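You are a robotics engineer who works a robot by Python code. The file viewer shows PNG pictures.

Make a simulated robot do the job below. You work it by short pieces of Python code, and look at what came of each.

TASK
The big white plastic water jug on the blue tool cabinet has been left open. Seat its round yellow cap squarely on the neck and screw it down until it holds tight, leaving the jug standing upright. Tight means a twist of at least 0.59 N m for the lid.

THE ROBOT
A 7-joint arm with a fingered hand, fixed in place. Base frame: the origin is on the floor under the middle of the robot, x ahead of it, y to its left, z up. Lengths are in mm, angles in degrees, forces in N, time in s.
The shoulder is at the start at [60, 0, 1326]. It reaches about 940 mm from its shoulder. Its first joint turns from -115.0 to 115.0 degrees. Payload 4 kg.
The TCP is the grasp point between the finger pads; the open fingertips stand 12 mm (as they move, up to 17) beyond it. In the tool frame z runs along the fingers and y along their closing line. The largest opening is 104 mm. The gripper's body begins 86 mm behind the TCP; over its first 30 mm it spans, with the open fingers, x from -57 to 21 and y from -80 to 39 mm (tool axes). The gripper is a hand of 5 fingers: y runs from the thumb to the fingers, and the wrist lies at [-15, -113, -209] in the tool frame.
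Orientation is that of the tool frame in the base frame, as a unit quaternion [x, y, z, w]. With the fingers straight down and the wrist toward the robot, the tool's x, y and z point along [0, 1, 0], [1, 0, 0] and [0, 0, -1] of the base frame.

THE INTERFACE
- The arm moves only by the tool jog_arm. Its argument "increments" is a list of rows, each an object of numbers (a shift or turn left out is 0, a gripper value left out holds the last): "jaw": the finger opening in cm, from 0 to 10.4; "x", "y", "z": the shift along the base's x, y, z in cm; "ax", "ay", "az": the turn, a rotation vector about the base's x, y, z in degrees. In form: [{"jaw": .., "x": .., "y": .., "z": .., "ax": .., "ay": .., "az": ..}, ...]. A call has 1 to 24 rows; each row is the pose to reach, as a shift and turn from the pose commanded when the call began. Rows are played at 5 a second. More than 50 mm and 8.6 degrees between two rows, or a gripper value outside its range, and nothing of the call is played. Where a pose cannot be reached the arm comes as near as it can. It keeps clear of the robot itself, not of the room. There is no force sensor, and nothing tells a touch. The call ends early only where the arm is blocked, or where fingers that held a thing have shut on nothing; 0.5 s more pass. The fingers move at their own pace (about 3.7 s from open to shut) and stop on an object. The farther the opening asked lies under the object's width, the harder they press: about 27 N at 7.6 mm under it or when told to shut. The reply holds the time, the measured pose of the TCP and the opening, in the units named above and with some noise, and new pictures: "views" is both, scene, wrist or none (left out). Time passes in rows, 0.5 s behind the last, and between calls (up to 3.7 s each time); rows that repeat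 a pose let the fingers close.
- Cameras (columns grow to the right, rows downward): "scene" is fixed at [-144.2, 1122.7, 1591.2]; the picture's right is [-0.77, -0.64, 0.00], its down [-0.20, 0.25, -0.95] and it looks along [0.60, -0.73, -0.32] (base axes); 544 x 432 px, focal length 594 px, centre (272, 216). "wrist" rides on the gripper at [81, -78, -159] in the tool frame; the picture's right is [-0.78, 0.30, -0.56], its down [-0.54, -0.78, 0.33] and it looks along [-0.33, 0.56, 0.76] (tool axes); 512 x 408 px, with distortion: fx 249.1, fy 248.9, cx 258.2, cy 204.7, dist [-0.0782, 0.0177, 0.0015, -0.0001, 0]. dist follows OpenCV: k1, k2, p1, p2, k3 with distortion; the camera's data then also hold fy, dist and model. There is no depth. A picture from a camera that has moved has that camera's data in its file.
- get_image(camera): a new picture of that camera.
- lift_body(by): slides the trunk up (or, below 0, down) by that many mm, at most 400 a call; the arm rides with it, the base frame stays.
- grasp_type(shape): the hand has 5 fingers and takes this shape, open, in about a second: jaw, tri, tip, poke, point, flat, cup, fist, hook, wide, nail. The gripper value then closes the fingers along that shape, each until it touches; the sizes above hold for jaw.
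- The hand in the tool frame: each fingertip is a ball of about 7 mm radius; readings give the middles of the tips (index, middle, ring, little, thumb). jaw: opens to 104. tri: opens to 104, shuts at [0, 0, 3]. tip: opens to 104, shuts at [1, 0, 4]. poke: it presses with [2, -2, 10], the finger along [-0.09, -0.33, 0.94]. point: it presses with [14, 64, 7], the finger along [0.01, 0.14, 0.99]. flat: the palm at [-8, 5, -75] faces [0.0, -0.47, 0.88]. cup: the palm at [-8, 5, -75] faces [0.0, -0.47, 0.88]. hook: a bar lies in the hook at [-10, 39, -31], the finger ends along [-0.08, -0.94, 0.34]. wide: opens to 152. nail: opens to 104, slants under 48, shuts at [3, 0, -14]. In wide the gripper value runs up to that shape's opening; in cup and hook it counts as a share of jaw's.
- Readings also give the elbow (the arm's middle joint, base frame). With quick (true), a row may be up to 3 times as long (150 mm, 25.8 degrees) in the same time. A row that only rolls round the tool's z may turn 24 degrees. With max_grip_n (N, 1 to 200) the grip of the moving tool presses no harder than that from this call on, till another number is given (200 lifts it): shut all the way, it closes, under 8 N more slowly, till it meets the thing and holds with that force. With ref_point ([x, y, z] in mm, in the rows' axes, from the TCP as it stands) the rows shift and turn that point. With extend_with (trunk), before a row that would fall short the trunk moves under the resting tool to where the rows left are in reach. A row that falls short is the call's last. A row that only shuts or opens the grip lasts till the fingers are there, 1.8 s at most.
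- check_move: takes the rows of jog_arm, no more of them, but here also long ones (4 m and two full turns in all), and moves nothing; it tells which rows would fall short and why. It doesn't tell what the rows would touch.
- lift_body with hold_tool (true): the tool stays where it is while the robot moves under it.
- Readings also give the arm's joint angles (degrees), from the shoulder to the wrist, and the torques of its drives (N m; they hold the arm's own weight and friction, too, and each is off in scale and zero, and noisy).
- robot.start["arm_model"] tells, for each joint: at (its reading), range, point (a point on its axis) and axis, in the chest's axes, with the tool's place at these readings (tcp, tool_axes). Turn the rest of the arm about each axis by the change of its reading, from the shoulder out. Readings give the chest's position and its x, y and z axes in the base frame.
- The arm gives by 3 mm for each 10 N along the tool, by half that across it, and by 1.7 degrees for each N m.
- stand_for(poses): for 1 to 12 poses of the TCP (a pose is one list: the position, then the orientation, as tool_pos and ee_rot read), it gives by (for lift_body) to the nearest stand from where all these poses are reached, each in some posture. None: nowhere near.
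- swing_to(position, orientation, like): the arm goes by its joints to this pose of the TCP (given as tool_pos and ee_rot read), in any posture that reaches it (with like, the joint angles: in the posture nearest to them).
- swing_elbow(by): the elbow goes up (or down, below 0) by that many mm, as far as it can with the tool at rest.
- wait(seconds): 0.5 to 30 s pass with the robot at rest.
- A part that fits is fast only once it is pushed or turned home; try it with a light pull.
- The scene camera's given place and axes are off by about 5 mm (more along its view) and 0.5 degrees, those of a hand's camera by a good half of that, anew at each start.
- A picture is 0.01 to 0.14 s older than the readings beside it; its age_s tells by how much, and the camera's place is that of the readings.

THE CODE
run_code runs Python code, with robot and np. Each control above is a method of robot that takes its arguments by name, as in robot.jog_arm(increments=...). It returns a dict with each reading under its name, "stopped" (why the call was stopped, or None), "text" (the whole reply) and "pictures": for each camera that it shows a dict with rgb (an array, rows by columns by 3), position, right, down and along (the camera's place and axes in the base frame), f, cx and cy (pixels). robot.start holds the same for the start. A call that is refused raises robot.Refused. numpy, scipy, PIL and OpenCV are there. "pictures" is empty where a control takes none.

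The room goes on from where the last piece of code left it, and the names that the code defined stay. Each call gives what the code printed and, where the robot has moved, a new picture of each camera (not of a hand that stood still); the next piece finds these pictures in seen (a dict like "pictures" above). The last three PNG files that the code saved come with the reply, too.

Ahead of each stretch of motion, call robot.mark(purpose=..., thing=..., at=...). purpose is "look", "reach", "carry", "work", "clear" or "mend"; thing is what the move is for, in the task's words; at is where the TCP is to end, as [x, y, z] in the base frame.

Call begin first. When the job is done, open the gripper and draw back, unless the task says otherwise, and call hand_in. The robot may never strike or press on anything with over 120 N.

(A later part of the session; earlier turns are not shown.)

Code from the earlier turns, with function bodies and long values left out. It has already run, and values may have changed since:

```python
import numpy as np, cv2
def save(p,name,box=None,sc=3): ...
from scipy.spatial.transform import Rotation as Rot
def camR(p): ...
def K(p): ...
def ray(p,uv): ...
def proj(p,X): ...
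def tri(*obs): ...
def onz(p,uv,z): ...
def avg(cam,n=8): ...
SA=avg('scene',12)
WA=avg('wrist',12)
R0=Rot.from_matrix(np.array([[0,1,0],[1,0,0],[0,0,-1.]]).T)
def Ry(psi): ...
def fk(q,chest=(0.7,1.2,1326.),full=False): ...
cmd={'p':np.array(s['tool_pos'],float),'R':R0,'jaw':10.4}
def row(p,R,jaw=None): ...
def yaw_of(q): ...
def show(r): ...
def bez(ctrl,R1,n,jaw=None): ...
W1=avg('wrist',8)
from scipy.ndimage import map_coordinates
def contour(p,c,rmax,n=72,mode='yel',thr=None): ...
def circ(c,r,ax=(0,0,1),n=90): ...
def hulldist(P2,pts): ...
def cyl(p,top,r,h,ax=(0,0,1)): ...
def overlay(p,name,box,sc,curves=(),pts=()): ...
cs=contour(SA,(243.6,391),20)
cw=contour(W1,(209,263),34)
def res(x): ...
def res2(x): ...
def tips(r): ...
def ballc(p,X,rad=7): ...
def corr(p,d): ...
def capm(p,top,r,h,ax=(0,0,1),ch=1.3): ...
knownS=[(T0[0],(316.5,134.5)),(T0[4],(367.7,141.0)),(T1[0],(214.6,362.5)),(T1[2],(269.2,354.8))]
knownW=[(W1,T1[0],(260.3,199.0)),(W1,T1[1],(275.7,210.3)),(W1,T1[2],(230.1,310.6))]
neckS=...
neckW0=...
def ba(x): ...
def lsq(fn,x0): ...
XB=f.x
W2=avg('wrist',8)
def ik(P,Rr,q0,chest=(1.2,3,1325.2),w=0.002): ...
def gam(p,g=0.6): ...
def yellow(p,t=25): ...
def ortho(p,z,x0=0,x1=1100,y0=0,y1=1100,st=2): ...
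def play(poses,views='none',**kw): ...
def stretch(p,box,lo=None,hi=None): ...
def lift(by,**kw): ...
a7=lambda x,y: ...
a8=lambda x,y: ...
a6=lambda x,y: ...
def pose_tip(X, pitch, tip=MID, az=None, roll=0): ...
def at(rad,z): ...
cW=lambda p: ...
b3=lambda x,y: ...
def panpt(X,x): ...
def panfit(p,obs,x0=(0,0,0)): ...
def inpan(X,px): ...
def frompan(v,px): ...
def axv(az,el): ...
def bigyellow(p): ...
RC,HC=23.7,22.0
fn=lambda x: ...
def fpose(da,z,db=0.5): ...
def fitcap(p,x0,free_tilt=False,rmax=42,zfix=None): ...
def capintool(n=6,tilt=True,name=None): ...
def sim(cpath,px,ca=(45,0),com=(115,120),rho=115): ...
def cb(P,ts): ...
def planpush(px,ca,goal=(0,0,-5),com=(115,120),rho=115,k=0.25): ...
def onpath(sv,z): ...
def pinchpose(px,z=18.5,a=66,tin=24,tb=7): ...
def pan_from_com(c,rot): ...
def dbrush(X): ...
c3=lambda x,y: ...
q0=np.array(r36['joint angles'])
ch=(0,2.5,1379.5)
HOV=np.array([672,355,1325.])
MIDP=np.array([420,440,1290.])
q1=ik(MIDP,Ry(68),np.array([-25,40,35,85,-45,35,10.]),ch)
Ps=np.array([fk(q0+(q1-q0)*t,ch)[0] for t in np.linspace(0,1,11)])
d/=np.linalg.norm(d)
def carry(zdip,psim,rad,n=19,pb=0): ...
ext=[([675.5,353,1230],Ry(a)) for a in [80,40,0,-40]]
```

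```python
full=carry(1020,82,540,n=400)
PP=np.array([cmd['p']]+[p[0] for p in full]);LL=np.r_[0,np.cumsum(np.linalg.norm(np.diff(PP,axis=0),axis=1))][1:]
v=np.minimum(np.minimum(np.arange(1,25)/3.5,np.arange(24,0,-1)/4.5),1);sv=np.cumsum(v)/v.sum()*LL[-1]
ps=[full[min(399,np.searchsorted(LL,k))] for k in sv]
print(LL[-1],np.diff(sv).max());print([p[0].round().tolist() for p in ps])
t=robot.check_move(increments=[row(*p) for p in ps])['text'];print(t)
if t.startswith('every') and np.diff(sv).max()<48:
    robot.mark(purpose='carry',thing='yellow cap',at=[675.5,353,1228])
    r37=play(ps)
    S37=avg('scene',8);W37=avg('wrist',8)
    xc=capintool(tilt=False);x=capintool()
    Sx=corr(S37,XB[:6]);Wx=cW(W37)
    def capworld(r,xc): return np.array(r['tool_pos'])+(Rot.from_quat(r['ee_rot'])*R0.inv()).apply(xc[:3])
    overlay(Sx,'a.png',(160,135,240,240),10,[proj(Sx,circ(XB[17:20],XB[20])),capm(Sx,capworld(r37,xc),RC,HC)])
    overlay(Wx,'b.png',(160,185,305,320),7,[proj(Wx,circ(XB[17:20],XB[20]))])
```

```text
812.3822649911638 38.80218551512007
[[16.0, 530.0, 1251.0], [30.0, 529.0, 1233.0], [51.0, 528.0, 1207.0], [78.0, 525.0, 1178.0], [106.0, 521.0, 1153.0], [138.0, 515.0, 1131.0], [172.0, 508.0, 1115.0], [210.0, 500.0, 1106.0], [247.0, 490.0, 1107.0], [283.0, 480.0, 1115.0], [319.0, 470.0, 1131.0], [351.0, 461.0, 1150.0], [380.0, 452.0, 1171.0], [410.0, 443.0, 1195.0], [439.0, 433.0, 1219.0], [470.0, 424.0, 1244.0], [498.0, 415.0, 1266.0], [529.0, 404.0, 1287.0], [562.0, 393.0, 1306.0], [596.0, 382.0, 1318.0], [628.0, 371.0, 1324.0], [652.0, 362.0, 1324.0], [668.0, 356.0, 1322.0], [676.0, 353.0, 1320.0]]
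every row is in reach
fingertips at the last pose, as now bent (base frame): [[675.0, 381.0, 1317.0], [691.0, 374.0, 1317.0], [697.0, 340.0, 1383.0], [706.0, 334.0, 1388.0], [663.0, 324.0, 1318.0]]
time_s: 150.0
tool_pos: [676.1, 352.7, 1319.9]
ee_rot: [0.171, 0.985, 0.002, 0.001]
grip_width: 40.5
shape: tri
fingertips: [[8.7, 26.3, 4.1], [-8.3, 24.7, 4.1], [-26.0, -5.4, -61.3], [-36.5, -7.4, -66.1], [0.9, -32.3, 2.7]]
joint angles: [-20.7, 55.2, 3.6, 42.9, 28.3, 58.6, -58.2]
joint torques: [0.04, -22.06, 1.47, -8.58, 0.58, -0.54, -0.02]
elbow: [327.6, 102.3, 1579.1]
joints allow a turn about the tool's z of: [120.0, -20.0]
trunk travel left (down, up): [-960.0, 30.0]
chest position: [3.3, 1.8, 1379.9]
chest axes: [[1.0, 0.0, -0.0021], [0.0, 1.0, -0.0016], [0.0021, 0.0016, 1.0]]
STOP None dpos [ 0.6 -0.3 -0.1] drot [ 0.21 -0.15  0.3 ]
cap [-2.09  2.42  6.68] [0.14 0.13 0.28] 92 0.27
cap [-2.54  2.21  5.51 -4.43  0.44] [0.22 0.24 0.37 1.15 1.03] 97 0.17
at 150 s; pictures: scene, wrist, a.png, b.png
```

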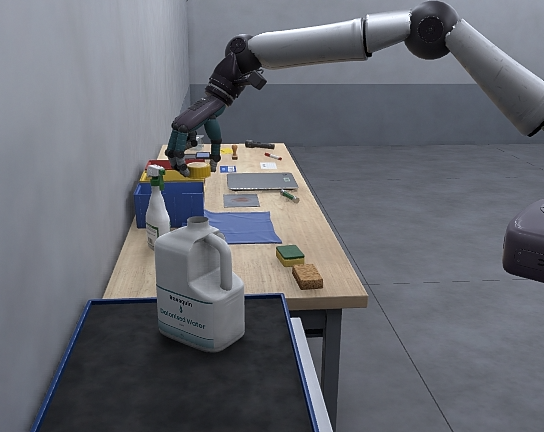

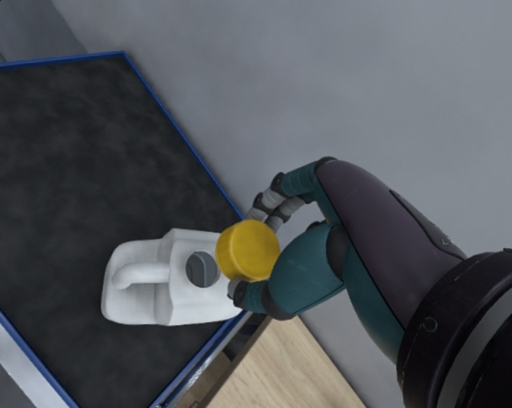

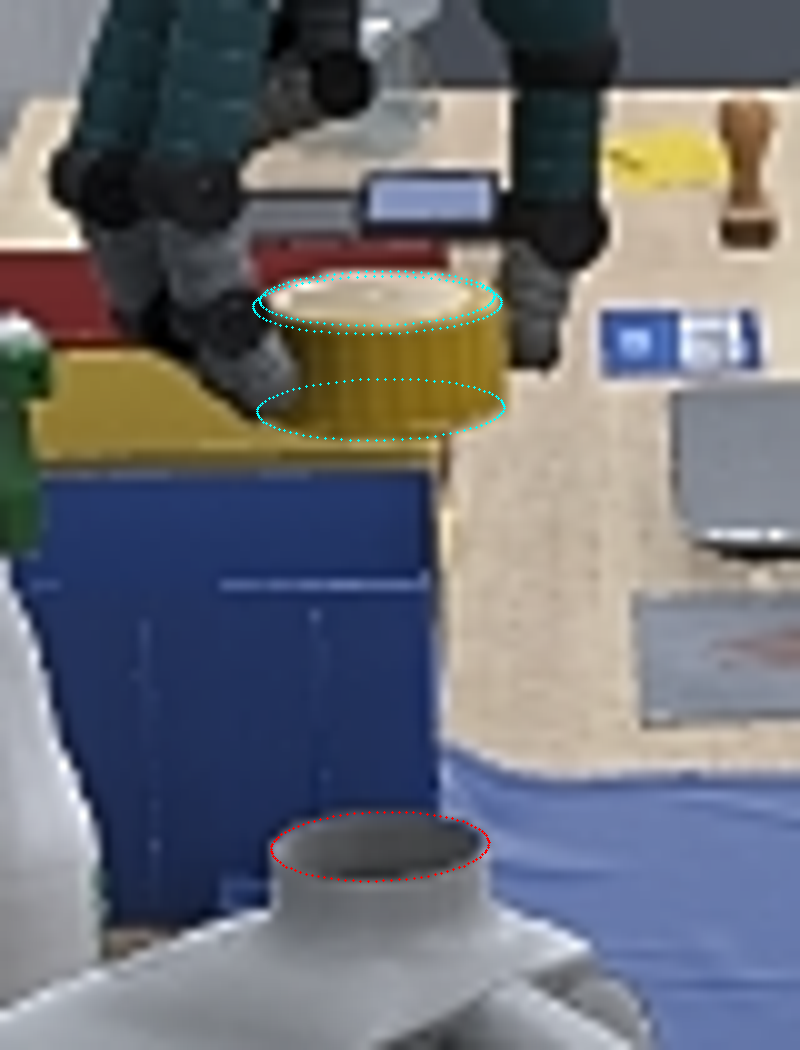

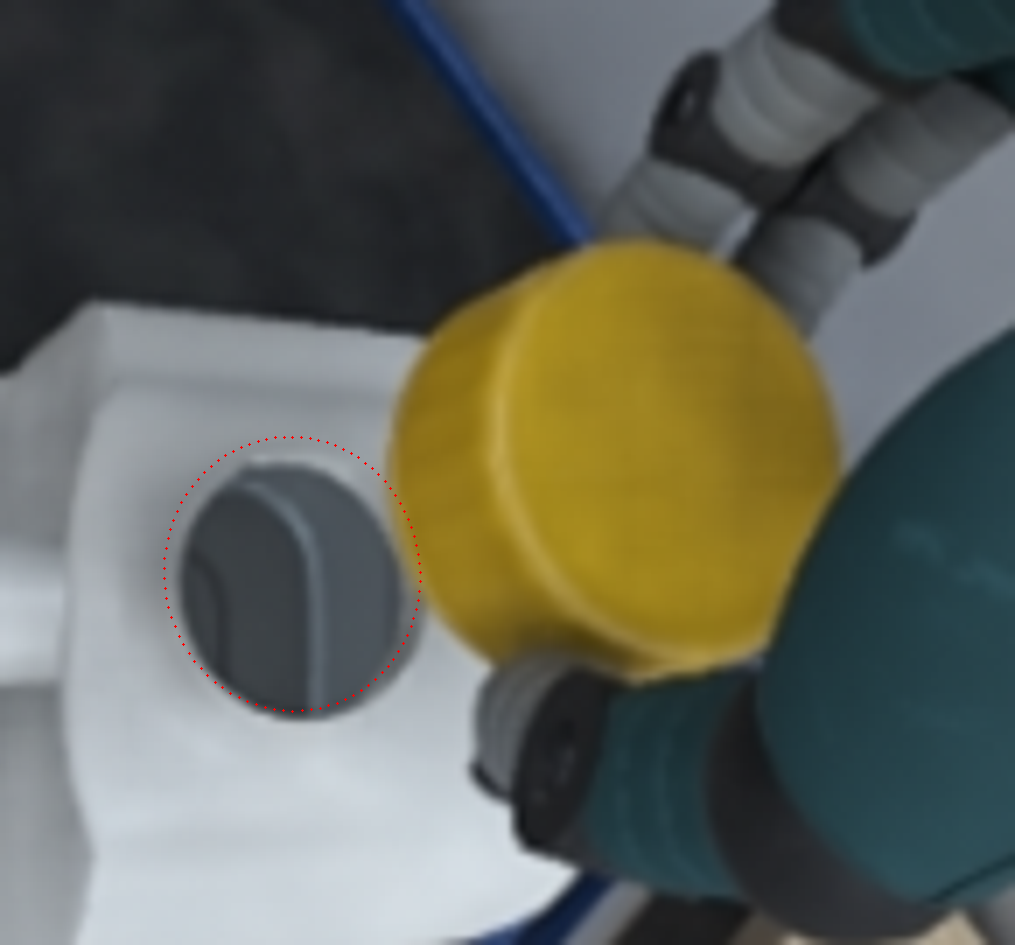

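```python
W37=avg('wrist',16);S37=avg('scene',16)
save(stretch(W37,(175,240,235,300),60,200),'a.png',None,16)
save(gam(S37),'b.png',(175,150,225,190),20)
```

```text
at 150 s; pictures: a.png, b.png
```

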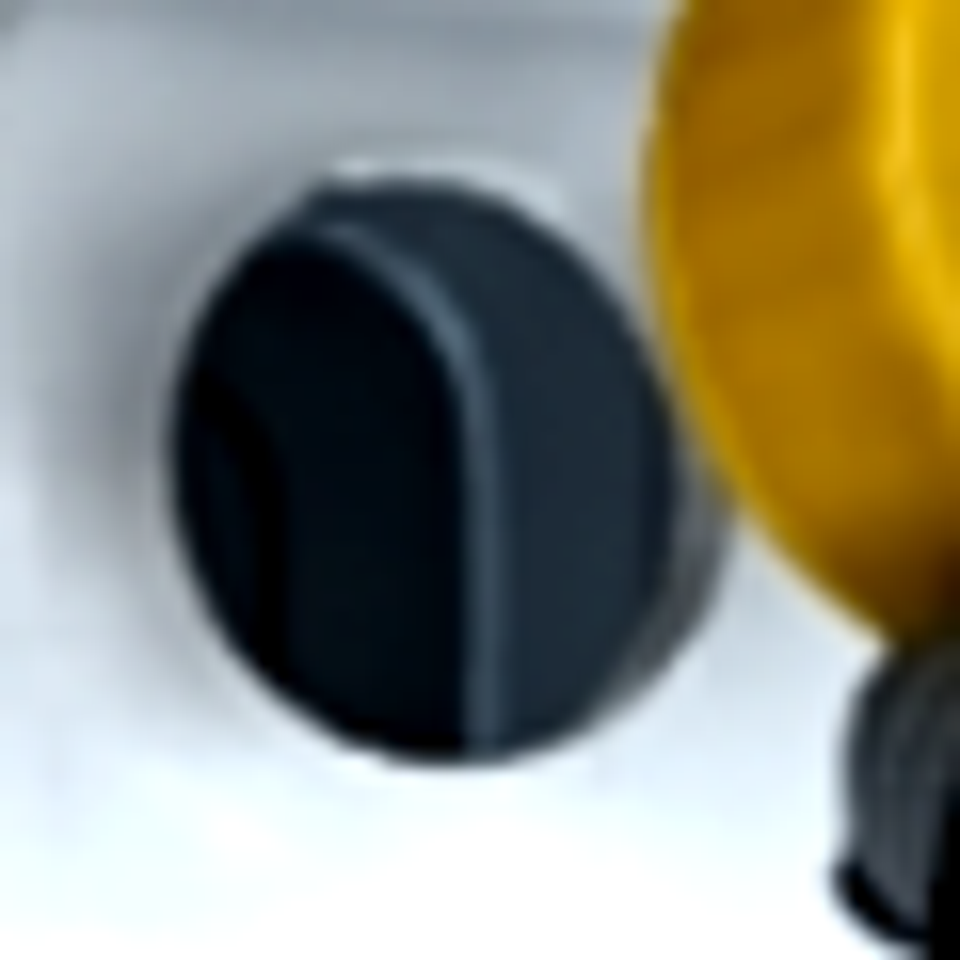

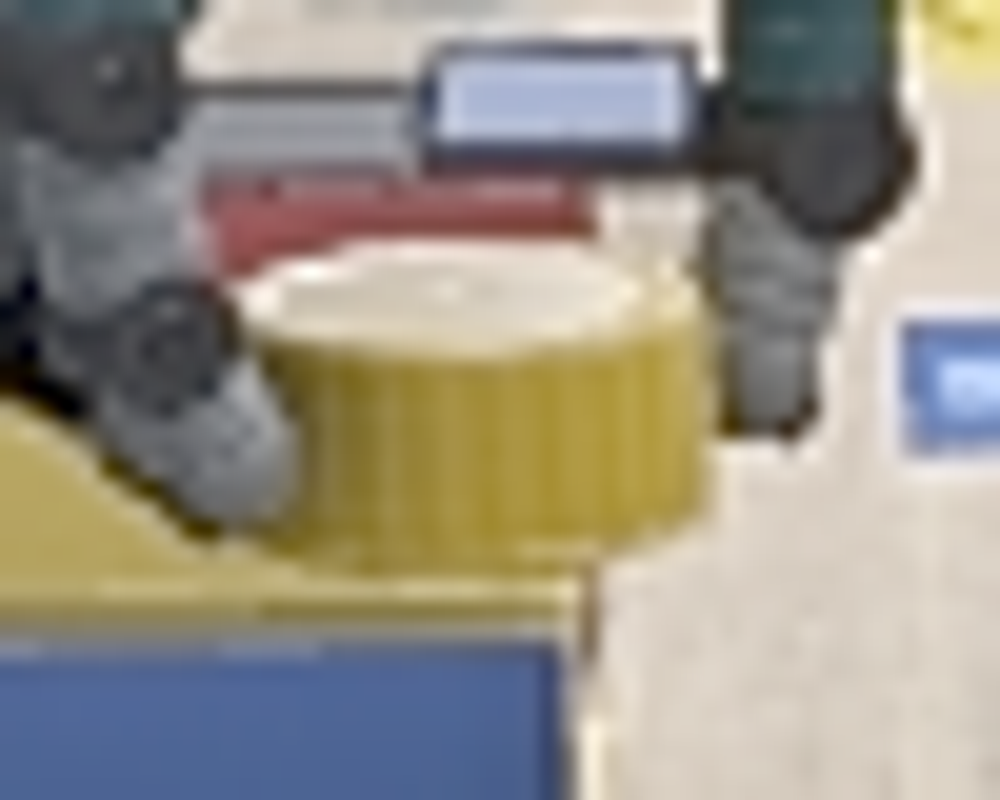

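```python
neckW1=np.array([(168,450),(185,340),(235,255),(310,188),(185,570),(240,665),(330,740),(450,771),(560,750),(660,680),(715,595),(733,520)])/16+[175,240]
_,_,ch37=fitcap(W37,capworld(r37,xc));_,_,cw2=fitcap(W2,XB[12:15])
capS37=np.array([(710,340),(712,420),(714,490),(660,545),(450,582),(330,570),(450,238),(350,245),(560,240),(270,272)])/20+[175,150]
def ba2(x):
    dS,dW=x[:6],x[6:12];cap=x[12:15];rc,hc=x[15:17];nk=x[17:20];rn=x[20];b=x[21:23];c2=x[23:26];tl=x[26:28];ri=x[28];e=x[29:41].reshape(4,3)
    def Wc(p,k):
        q=corr(p,dW);q['position']=q['position']+e[k];return q
    Sx=corr(SA,dS);o=[dS/[5,5,8,.5,.5,.5],dW/[3,3,3,.3,.3,.3],b/0.5,e.ravel()/0.5,tl/3]
    for X,uv in knownS:o.append((proj(Sx,X)[0]-uv)/0.7)
    for p,X,uv in knownW:o.append((proj(corr(p,dW),X)[0]-uv)/1.2)
    o.append((hulldist(capm(Sx,cap,rc,hc),cs)-b[0])/1.2);o.append((hulldist(capm(Wc(W1,0),cap,rc,hc),cw)-b[1])/1.5);o.append((hulldist(capm(Wc(W2,1),cap,rc,hc),cw2)-b[1])/1.5)
    o.append(hulldist(proj(Sx,circ(nk,rn)),neckS)/0.5);o.append(hulldist(proj(Wc(WA,2),circ(nk,ri)),neckW0)/0.8);o.append(hulldist(proj(Wc(W37,3),circ(nk,ri)),neckW1)/0.6)
    ax=(np.radians(tl[0]),np.radians(tl[1]),1)
    o.append((hulldist(capm(Wc(W37,3),c2,rc,hc,ax),ch37)-b[1])/1.5);o.append(hulldist(capm(Sx,c2,rc,hc,ax),capS37)/0.5)
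    o.append((proj(Sx,cap)[0]-(243.7,386.1))/0.4);o.append((proj(Sx,c2)[0]-(175+457/20,150+292/20))/0.4)
    return np.concatenate(o)
f=lsq(ba2,np.r_[XB,capworld(r37,xc),0,0,20.7,np.zeros(12)]);X2=f.x
for nm,sl in [('S',slice(0,6)),('W',slice(6,12)),('cap',slice(12,17)),('neck',slice(17,21)),('b',slice(21,23)),('held',slice(23,29)),('e',slice(29,41))]:print(nm,X2[sl],f.sd[sl])
print(f.cost)
CT=(Rot.from_quat(r37['ee_rot'])*R0.inv()).inv().apply(X2[23:26]-r37['tool_pos']);print('cap top in hand',CT)
```

```text
cap [ 673.8   350.33 1326.54] [0.16 0.1  0.28] 92 0.28
cap [458.76 459.51 983.05] [0.18 0.06 0.27] 105 0.23
S [ 0.13 -2.69  0.18  0.36  0.24 -0.46] [3.98 4.17 2.03 0.21 0.2  0.12]
W [-0.06  0.43 -1.41 -0.01  0.1   0.35] [0.9  1.03 1.18 0.23 0.21 0.15]
cap [459.42 459.66 982.47  23.68  21.87] [0.82 0.6  1.07 0.35 0.54]
neck [ 677.72  351.88 1214.44   21.37] [0.8  0.69 0.91 0.52]
b [0.02 0.08] [0.21 0.38]
held [ 673.78  350.7  1326.54    0.39    0.41   21.19] [0.89 0.67 0.9  1.35 1.25 0.21]
e [-0.08  0.07 -0.06  0.15 -0.01  0.06  0.18 -0.16  0.07 -0.18  0.11  0.05] [0.4  0.38 0.47 0.41 0.38 0.45 0.49 0.48 0.49 0.46 0.47 0.48]
10.29631650425005
cap top in hand [-2.64  1.5   6.66]
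at 150 s; pictures: none, as the robot has not moved
```

```python
XB=X2[:23].copy();NK=X2[17:20].copy();RC,HC=23.68,21.9
def rz(a):return Rot.from_euler('z',a,degrees=True)
def cappose(ztop,psi,ct=None,off=(0,0,0)):
    ct=CT if ct is None else ct
    return np.array([NK[0],NK[1],ztop])-rz(psi).apply(ct)+off,Ry(psi)
P,Rr=cappose(1240.5,80)
robot.mark(purpose='carry',thing='yellow cap',at=[float(v) for v in cappose(1229,80)[0]])
r38=play(bez([P+[0,0,30],P],Rr,8))
def look(r,n=10):
    S=avg('scene',n);W=avg('wrist',n);x,m,c=fitcap(W,capworld(r,CT))
    print('cap-neck',x-NK,'in hand',(Rot.from_quat(r['ee_rot'])*R0.inv()).inv().apply(x-r['tool_pos']))
    Sx=corr(S,XB[:6]);Wx=cW(W);Sx['rgb']=gam(S,.75)
    overlay(Sx,'a.png',(168,190,228,240),16,[proj(Sx,circ(NK,XB[20])),capm(Sx,x,RC,HC)])
    overlay(Wx,'b.png',(180,185,305,320),7,[proj(Wx,circ(NK,XB[20])),m])
    return S,W,x
S38,W38,x=look(r38)
```

```text
time_s: 152.0
tool_pos: [678.2, 354.3, 1234.1]
ee_rot: [0.087, 0.996, -0.002, 0.0]
grip_width: 40.5
shape: tri
fingertips: [[8.7, 26.3, 4.1], [-8.3, 24.7, 4.1], [-26.0, -5.4, -61.3], [-36.5, -7.4, -66.1], [0.9, -32.3, 2.7]]
joint angles: [-18.7, 64.7, 8.0, 39.5, 28.3, 58.9, -70.4]
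joint torques: [-0.08, -22.3, 2.01, -8.7, 0.6, -0.39, 0.01]
elbow: [359.4, 100.2, 1523.8]
joints allow a turn about the tool's z of: [130.0, -20.0]
trunk travel left (down, up): [-960.0, 30.0]
chest position: [3.6, 1.8, 1379.9]
chest axes: [[1.0, 0.0, -0.0023], [0.0, 1.0, -0.0016], [0.0023, 0.0016, 1.0]]
STOP None dpos [-1.46  0.08  0.26] drot [-0.23  0.02  0.02]
cap [ 675.95  353.64 1240.28] [0.15 0.13 0.28] 95 0.24
cap-neck [-1.77  1.77 25.84] in hand [-1.06  2.1   6.17]
at 152 s; pictures: scene, wrist, a.png, b.png
```

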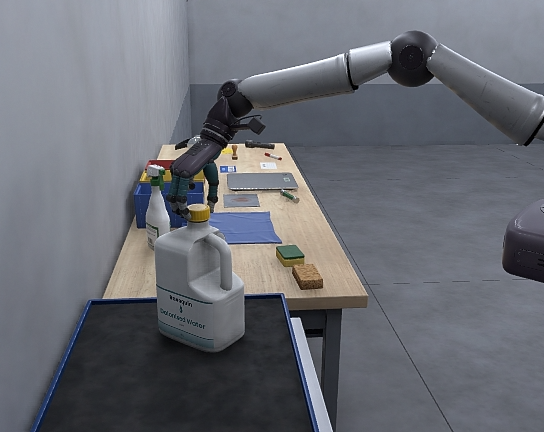

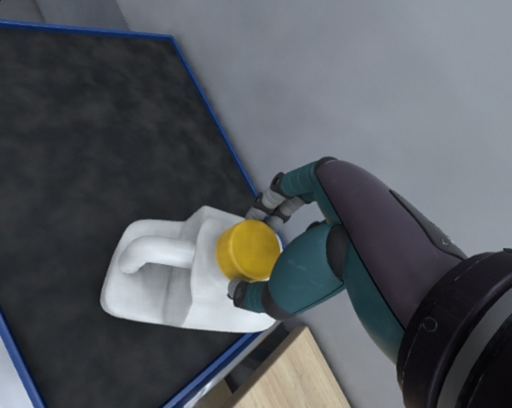

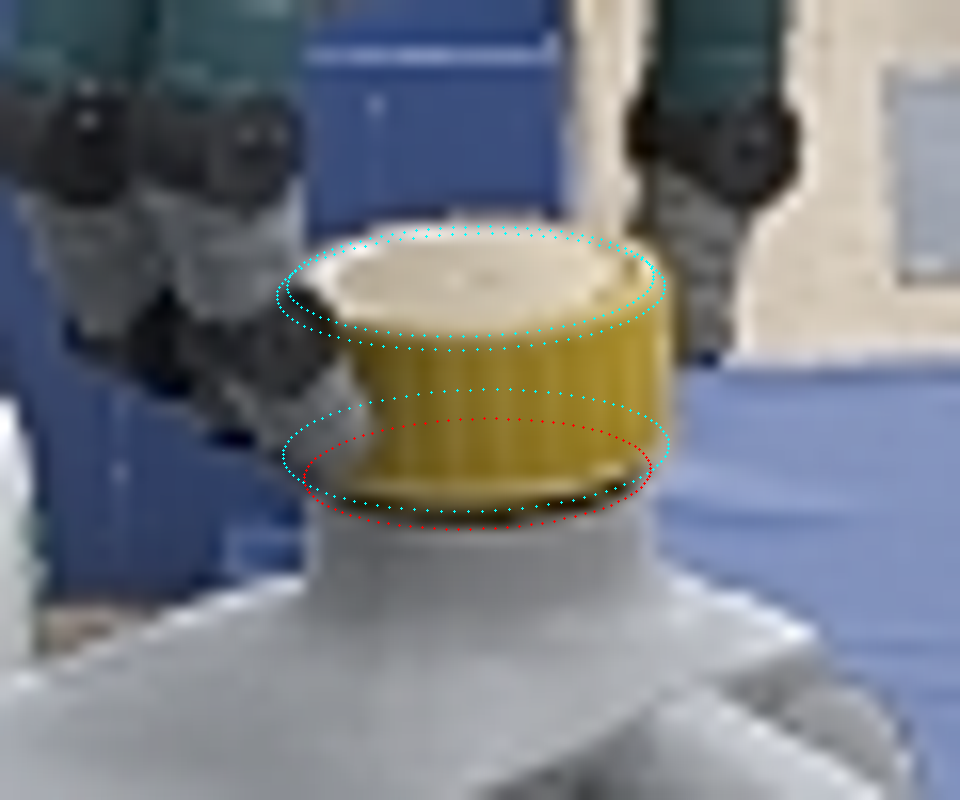

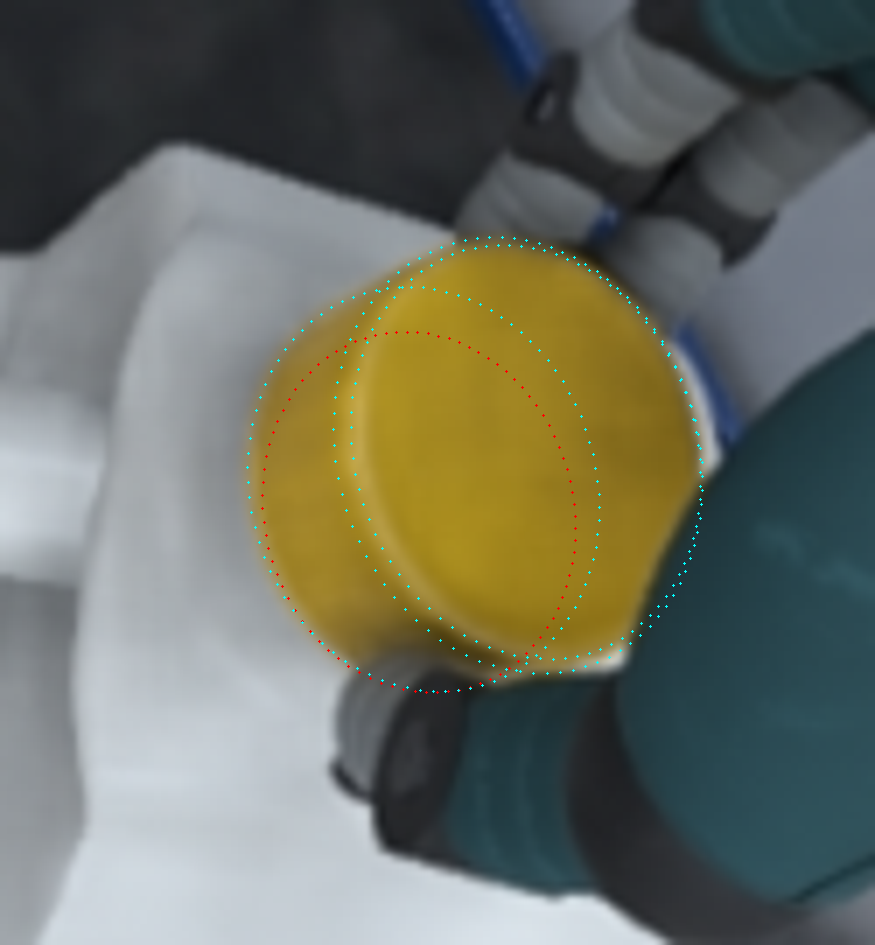

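```python
x0=capintool(tilt=False);x=capintool()
OFF=np.array([1.5,-0.7,0])
r39=play([cappose(z,80,off=OFF) for z in [1239.5,1237.5,1235.5,1233,1231]])
x=capintool(tilt=False);x=capintool()
S39,W39,x=look(r39)
```

```text
cap [-1.93  2.18  6.5 ] [0.15 0.13 0.28] 95 0.24
cap [-2.31  2.31  5.41 -3.9   1.67] [0.24 0.25 0.36 1.21 1.05] 97 0.19
time_s: 153.3
tool_pos: [682.0, 354.0, 1226.1]
ee_rot: [0.088, 0.996, -0.001, 0.0]
grip_width: 40.8
shape: tri
fingertips: [[8.7, 26.3, 4.1], [-8.3, 24.7, 4.1], [-26.0, -5.4, -61.3], [-36.5, -7.4, -66.1], [1.2, -31.3, 2.6]]
joint angles: [-19.1, 65.7, 6.3, 39.1, 30.3, 58.6, -71.5]
joint torques: [-0.32, -20.45, 0.58, -7.04, 0.25, -0.04, -0.02]
elbow: [363.8, 105.8, 1524.0]
joints allow a turn about the tool's z of: [130.0, -20.0]
trunk travel left (down, up): [-960.0, 30.0]
chest position: [1.9, 0.7, 1381.4]
chest axes: [[1.0, 0.0, -0.002], [-0.0001, 1.0, -0.0016], [0.002, 0.0016, 1.0]]
STOP None dpos [0.84 0.48 1.76] drot [-0.11  0.01 -0.1 ]
cap [-1.87  3.43  6.94] [0.14 0.13 0.27] 94 0.22
cap [-2.22  3.45  5.94 -3.51  1.29] [0.22 0.23 0.35 1.17 0.99] 99 0.2
cap [ 676.37  351.93 1233.25] [0.14 0.12 0.27] 94 0.22
cap-neck [-1.35  0.06 18.81] in hand [-3.04  5.18  7.15]
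at 153 s; pictures: scene, wrist, a.png, b.png
```

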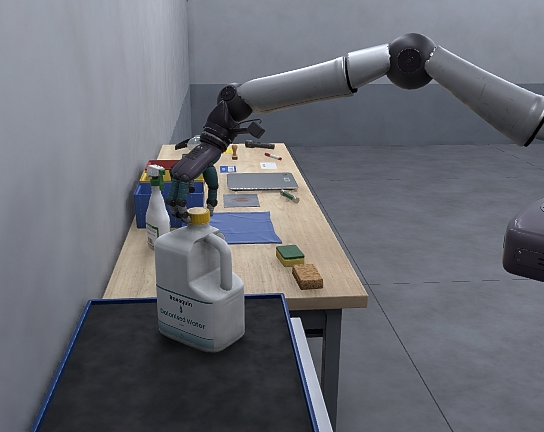

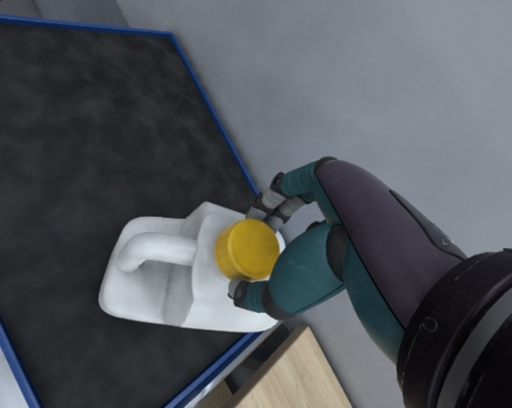

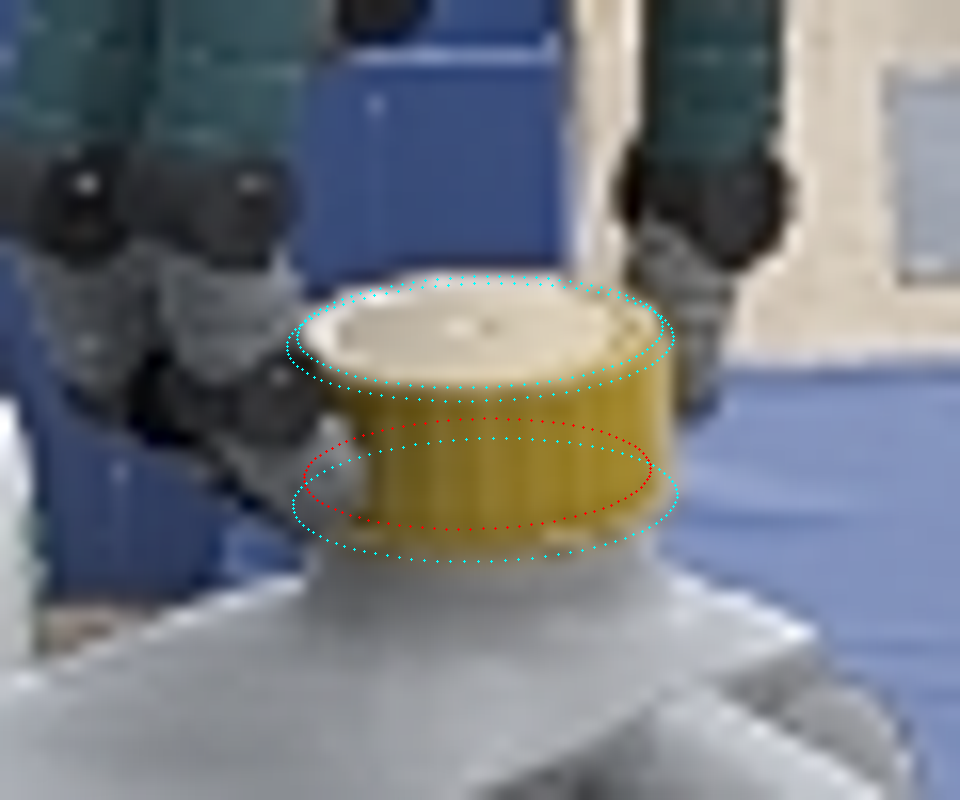

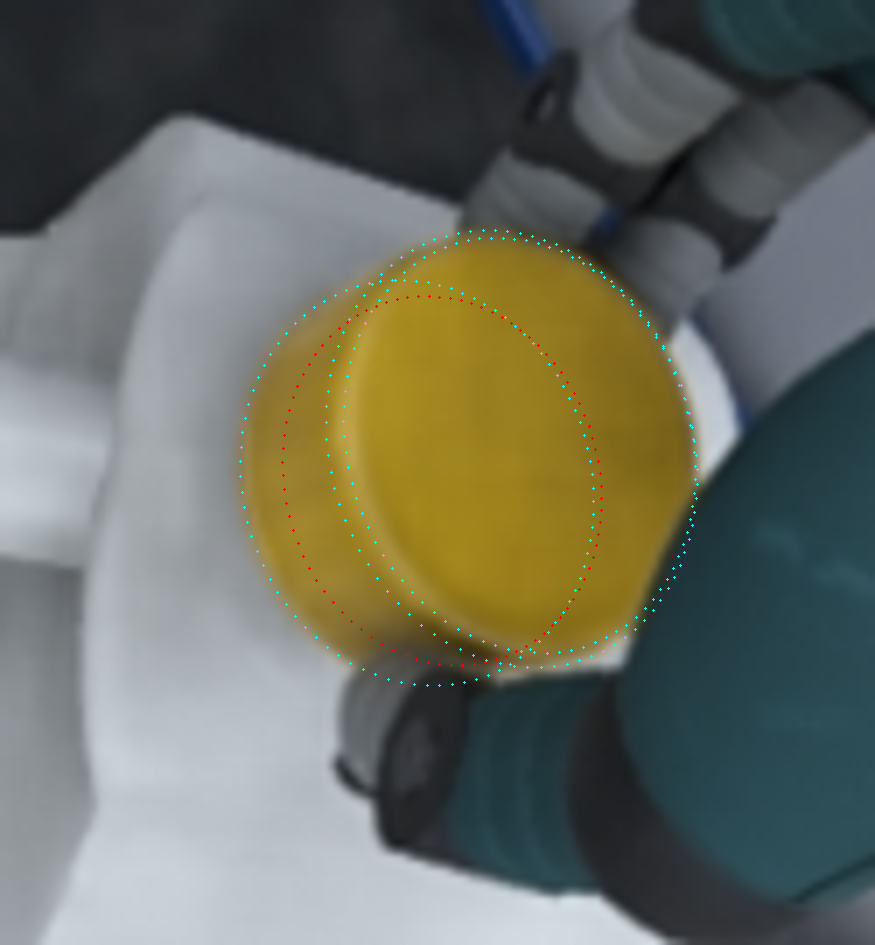

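```python
OFF=np.array([-0.3,-0.5,0])
r40=play([cappose(z,80,off=OFF) for z in [1230,1228.5,1227.5]])
x=capintool(tilt=False);x=capintool()
S40,W40,x=look(r40)
```

```text
time_s: 154.1
tool_pos: [681.4, 353.7, 1225.2]
ee_rot: [0.088, 0.996, 0.001, 0.001]
grip_width: 41.1
shape: tri
fingertips: [[8.7, 26.3, 4.1], [-8.3, 24.7, 4.1], [-26.0, -5.4, -61.3], [-36.5, -7.4, -66.1], [0.1, -30.9, 3.1]]
joint angles: [-19.1, 65.4, 6.3, 39.8, 30.5, 58.1, -71.8]
joint torques: [0.26, -18.32, 0.82, -5.2, -0.17, 0.49, 0.02]
elbow: [360.9, 101.7, 1527.0]
joints allow a turn about the tool's z of: [130.0, -20.0]
trunk travel left (down, up): [-960.0, 30.0]
chest position: [2.1, 0.6, 1381.4]
chest axes: [[1.0, -0.0001, -0.0021], [0.0001, 1.0, -0.0015], [0.0021, 0.0015, 1.0]]
STOP None dpos [ 2.04 -0.02  4.36] drot [ 0.1  -0.12 -0.1 ]
cap [-1.65  2.96  7.52] [0.14 0.13 0.28] 93 0.21
cap [-1.95  2.87  6.52 -3.37  0.91] [0.21 0.23 0.38 1.18 0.99] 97 0.19
cap [ 677.34  353.35 1233.61] [0.15 0.13 0.28] 93 0.21
cap-neck [-0.38  1.48 19.17] in hand [-1.03  3.93  8.42]
at 154 s; pictures: scene, wrist, a.png, b.png
```

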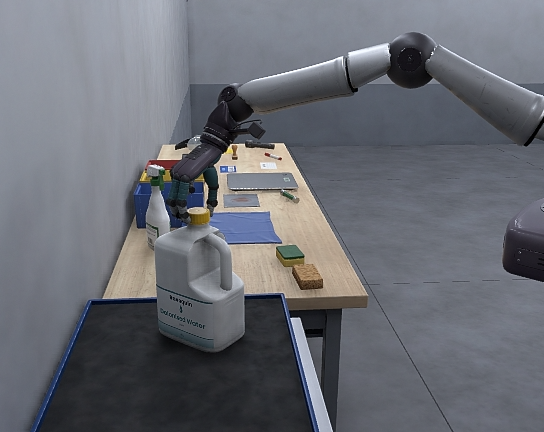

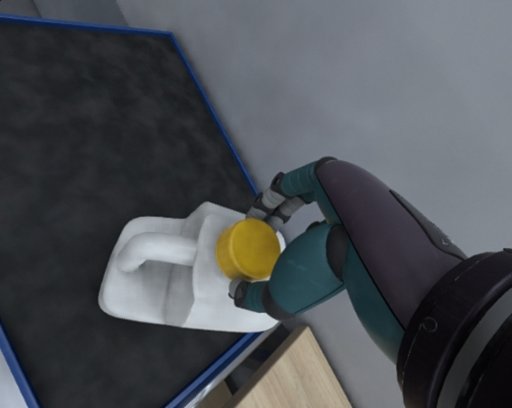

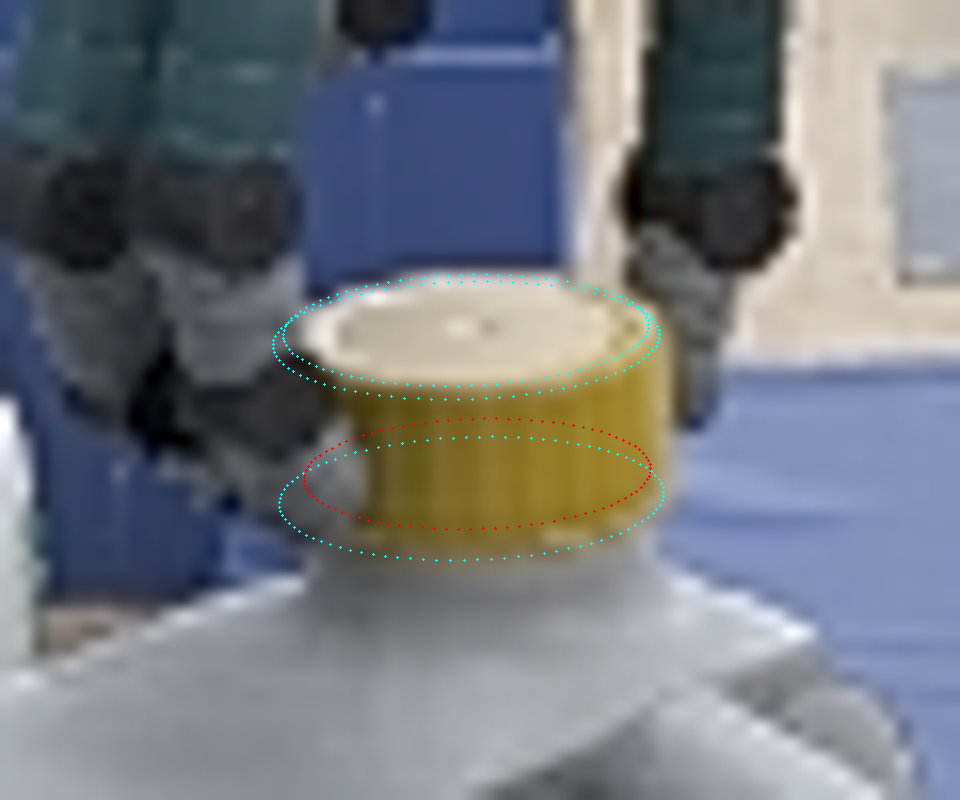

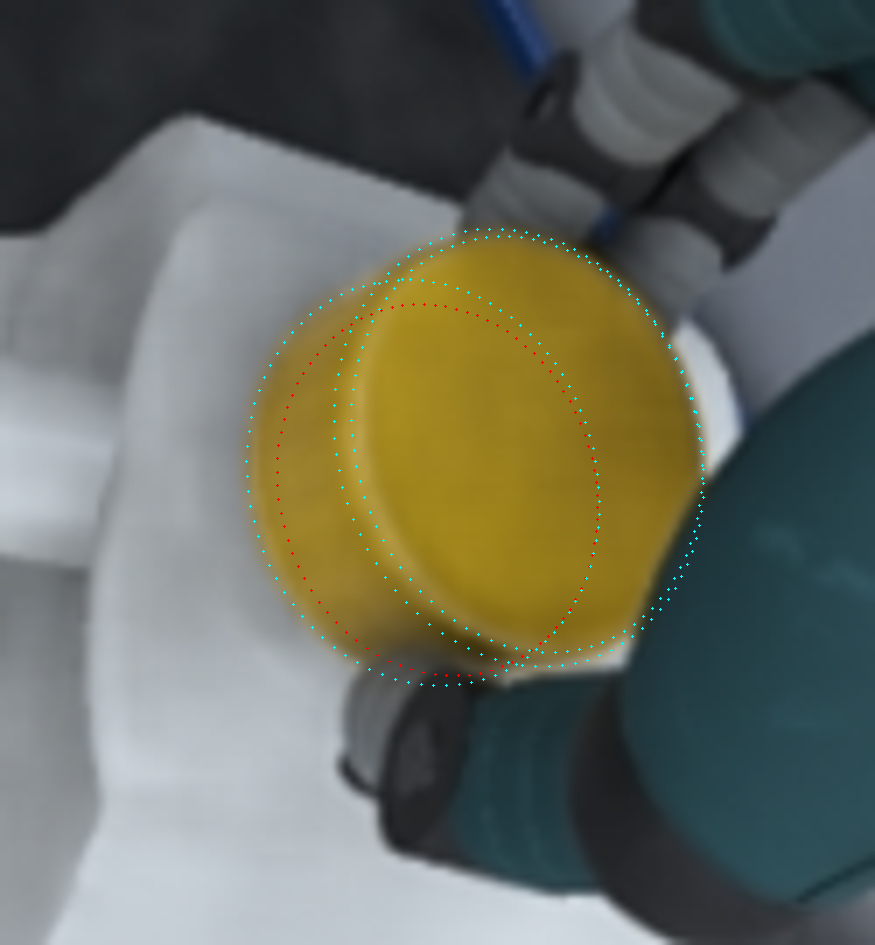

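```python
NK[:2]=[677.5,352.5];CT=np.array([-1.9,2.4,6.9])
def prof(n,a=2.5):
    v=np.minimum(np.minimum(np.arange(1,n+1)/a,np.arange(n,0,-1)/a),1);return np.cumsum(v)/v.sum()
ps=[cappose(1229.5-0.8*e,80-120*e) for e in prof(17)]
t=robot.check_move(increments=[row(*p) for p in ps])['text'];print(t)
if t.startswith('every'):
    robot.mark(purpose='work',thing='yellow cap',at=[float(v) for v in ps[-1][0]])
    r41=play(ps,max_grip_n=8)
    x=capintool(tilt=False);x=capintool()
    S41,W41,x=look(r41)
```

```text
every row is in reach
fingertips at the last pose, as now bent (base frame): [[702.0, 340.0, 1219.0], [691.0, 328.0, 1219.0], [657.0, 334.0, 1284.0], [648.0, 327.0, 1289.0], [653.0, 370.0, 1219.0]]
time_s: 157.8
tool_pos: [676.0, 348.8, 1224.7]
ee_rot: [0.906, 0.423, 0.002, 0.002]
grip_width: 39.1
shape: tri
fingertips: [[9.6, 25.2, 4.5], [-7.5, 24.1, 4.2], [-24.7, -3.7, -65.2], [-37.6, -5.0, -70.3], [0.7, -30.3, 2.9]]
joint angles: [-55.5, 75.7, -62.1, 39.0, 24.7, 68.5, 69.7]
joint torques: [-0.98, -19.77, -3.88, -3.86, -0.14, -0.37, 0.1]
elbow: [249.7, 279.3, 1466.6]
joints allow a turn about the tool's z of: [10.0, -140.0]
trunk travel left (down, up): [-960.0, 30.0]
chest position: [2.5, 2.9, 1381.0]
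chest axes: [[1.0, 0.0, -0.0014], [0.0, 1.0, -0.0018], [0.0014, 0.0018, 1.0]]
STOP None dpos [-1.41 -0.64  2.9 ] drot [-0.11 -0.3   0.05]
cap [-7.32  8.59 23.38] [0.23 0.21 0.57] 31 1.38
cap [-15.98  10.31  27.43 -22.01   3.38] [1.11 1.14 1.09 2.21 2.98] 42 0.75
cap [ 675.97  359.3  1247.75] [0.1  0.29 0.58] 30 1.28
cap-neck [-1.53  6.8  33.31] in hand [-6.64  8.07 23.07]
at 158 s; pictures: scene, wrist, a.png, b.png
```

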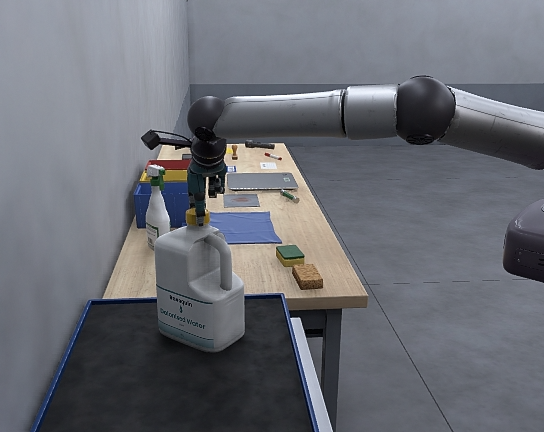

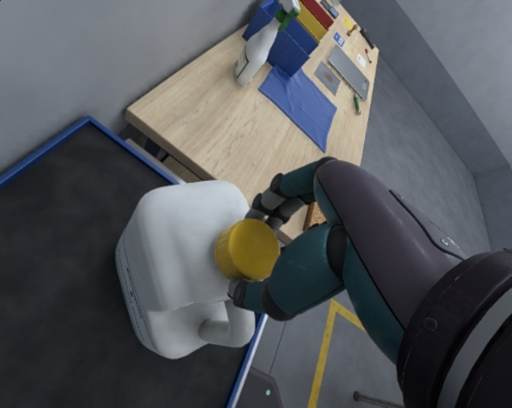

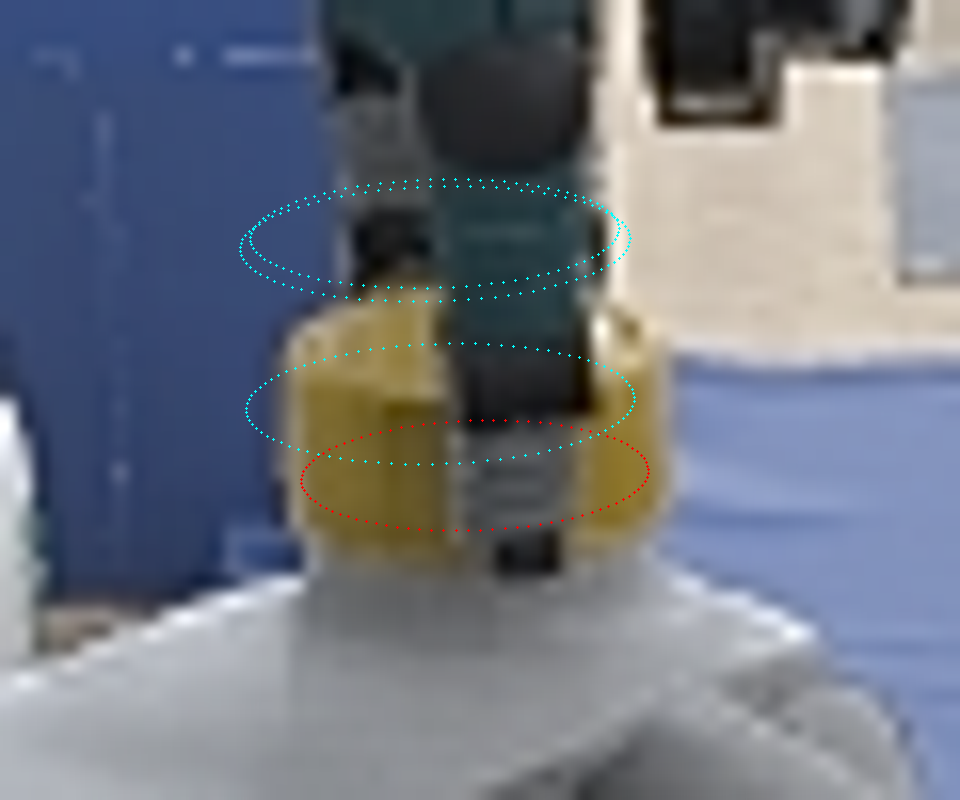

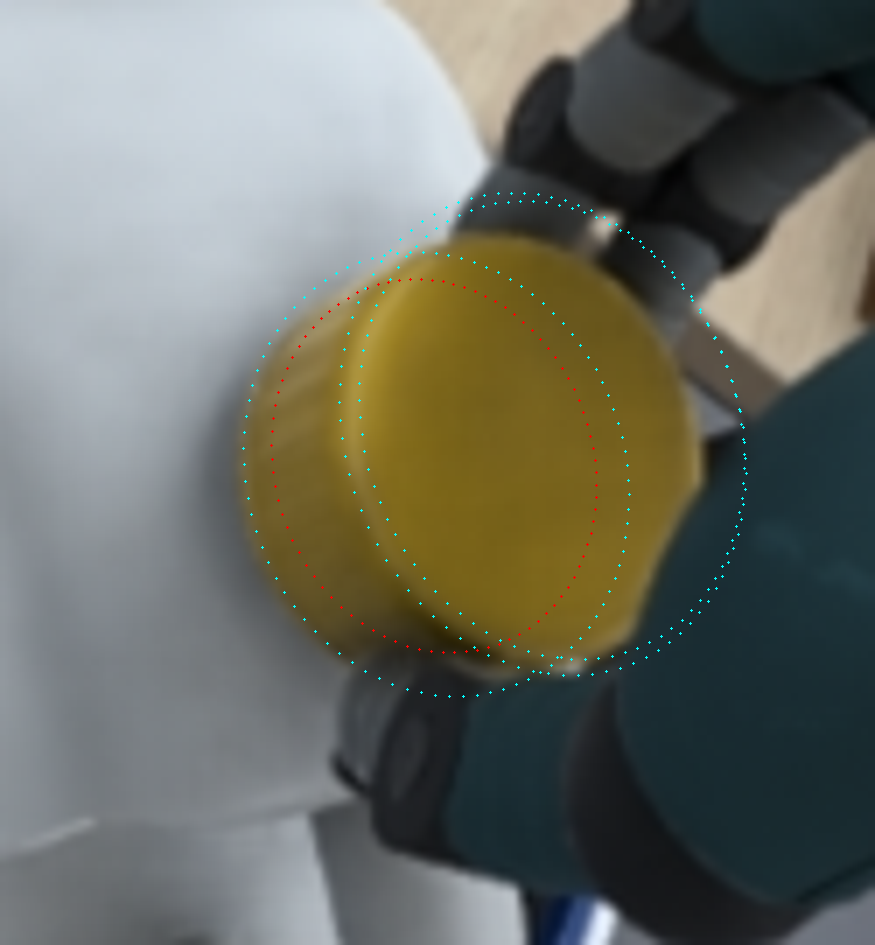

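```python
def contour(p,c,rmax,n=72,mode='yel',thr=None):
    im=p['rgb'].astype(float);ch=(im[...,0]+im[...,1])/2-im[...,2];sat=ch/(im[...,0]+10);pts=[]
    for a in np.linspace(0,2*np.pi,n,endpoint=False):
        rr=np.arange(0,rmax,0.1);x=c[0]+rr*np.cos(a);y=c[1]+rr*np.sin(a)
        w=map_coordinates(ch,[y-.5,x-.5],order=1);v=map_coordinates(sat,[y-.5,x-.5],order=1)
        out=np.where((v<0.27)|(w<22))[0];i=out.min() if len(out) else len(w)-1
        lo=w[min(i+20,len(w)-1)];hi=w[max(i-20,0)];m=(lo+hi)/2;j=max(i-20,0)
        while j<len(w)-1 and (w[j]-m)*(hi-lo)>0:j+=1
        pts.append((x[j],y[j]))
    return np.array(pts)
def bigyellow(p): return max([t for t in yellow(p) if np.linalg.norm(t[0]-[245,252])<45],key=lambda t:t[1])[0]
x=capintool(tilt=False);print(capworld(r41,x))
CT=np.array([-1.4,0.9,6.9])
ZT=1231.7
robot.mark(purpose='work',thing='yellow cap',at=[float(v) for v in cappose(ZT,80)[0]])
def rewind(zt,psi0,psi1,jaw=5.8):
    P=cappose(zt,psi1)[0]
    ps=[(cmd['p'],cmd['R'],jaw),(P,Ry(psi0+5),jaw)]+[(P,Ry(psi0+5+(psi1-psi0-5)*e),jaw) for e in prof(max(4,int(round((psi1-psi0)/12))),2)]
    return play(ps)
r42=rewind(ZT,-40,80)
x=capintool(tilt=False);print(capworld(r42,x))
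S42,W42,x=look(r42)
```

```text
cap [-2.25  3.3   7.63] [0.15 0.13 0.29] 83 0.3
[ 676.36  352.79 1232.32]
time_s: 161.3
tool_pos: [678.0, 353.7, 1226.3]
ee_rot: [0.087, 0.996, 0.001, -0.003]
grip_width: 58.3
shape: tri
fingertips: [[8.9, 36.3, 3.9], [-8.1, 36.4, 3.9], [-25.9, -6.5, -55.1], [-35.4, -7.9, -62.2], [0.9, -37.8, 3.0]]
joint angles: [-18.7, 64.9, 7.3, 40.5, 29.6, 58.1, -71.5]
joint torques: [0.25, -22.36, 1.54, -8.39, 0.61, -0.23, 0.05]
elbow: [358.5, 102.2, 1529.7]
joints allow a turn about the tool's z of: [130.0, -20.0]
trunk travel left (down, up): [-960.0, 30.0]
chest position: [3.2, 2.6, 1380.6]
chest axes: [[1.0, 0.0, -0.0024], [0.0, 1.0, -0.0016], [0.0024, 0.0016, 1.0]]
STOP None dpos [-0.63 -0.02  1.5 ] drot [0.14 0.33 0.02]
cap [ 0.02 -0.38  4.6 ] [0.13 0.13 0.28] 104 0.25
[ 678.41  353.64 1230.9 ]
cap [ 677.23  352.56 1230.51] [0.15 0.11 0.28] 103 0.25
cap-neck [-0.27  0.06 16.07] in hand [-1.25  0.59  4.21]
at 161 s; pictures: scene, wrist, a.png, b.png
```

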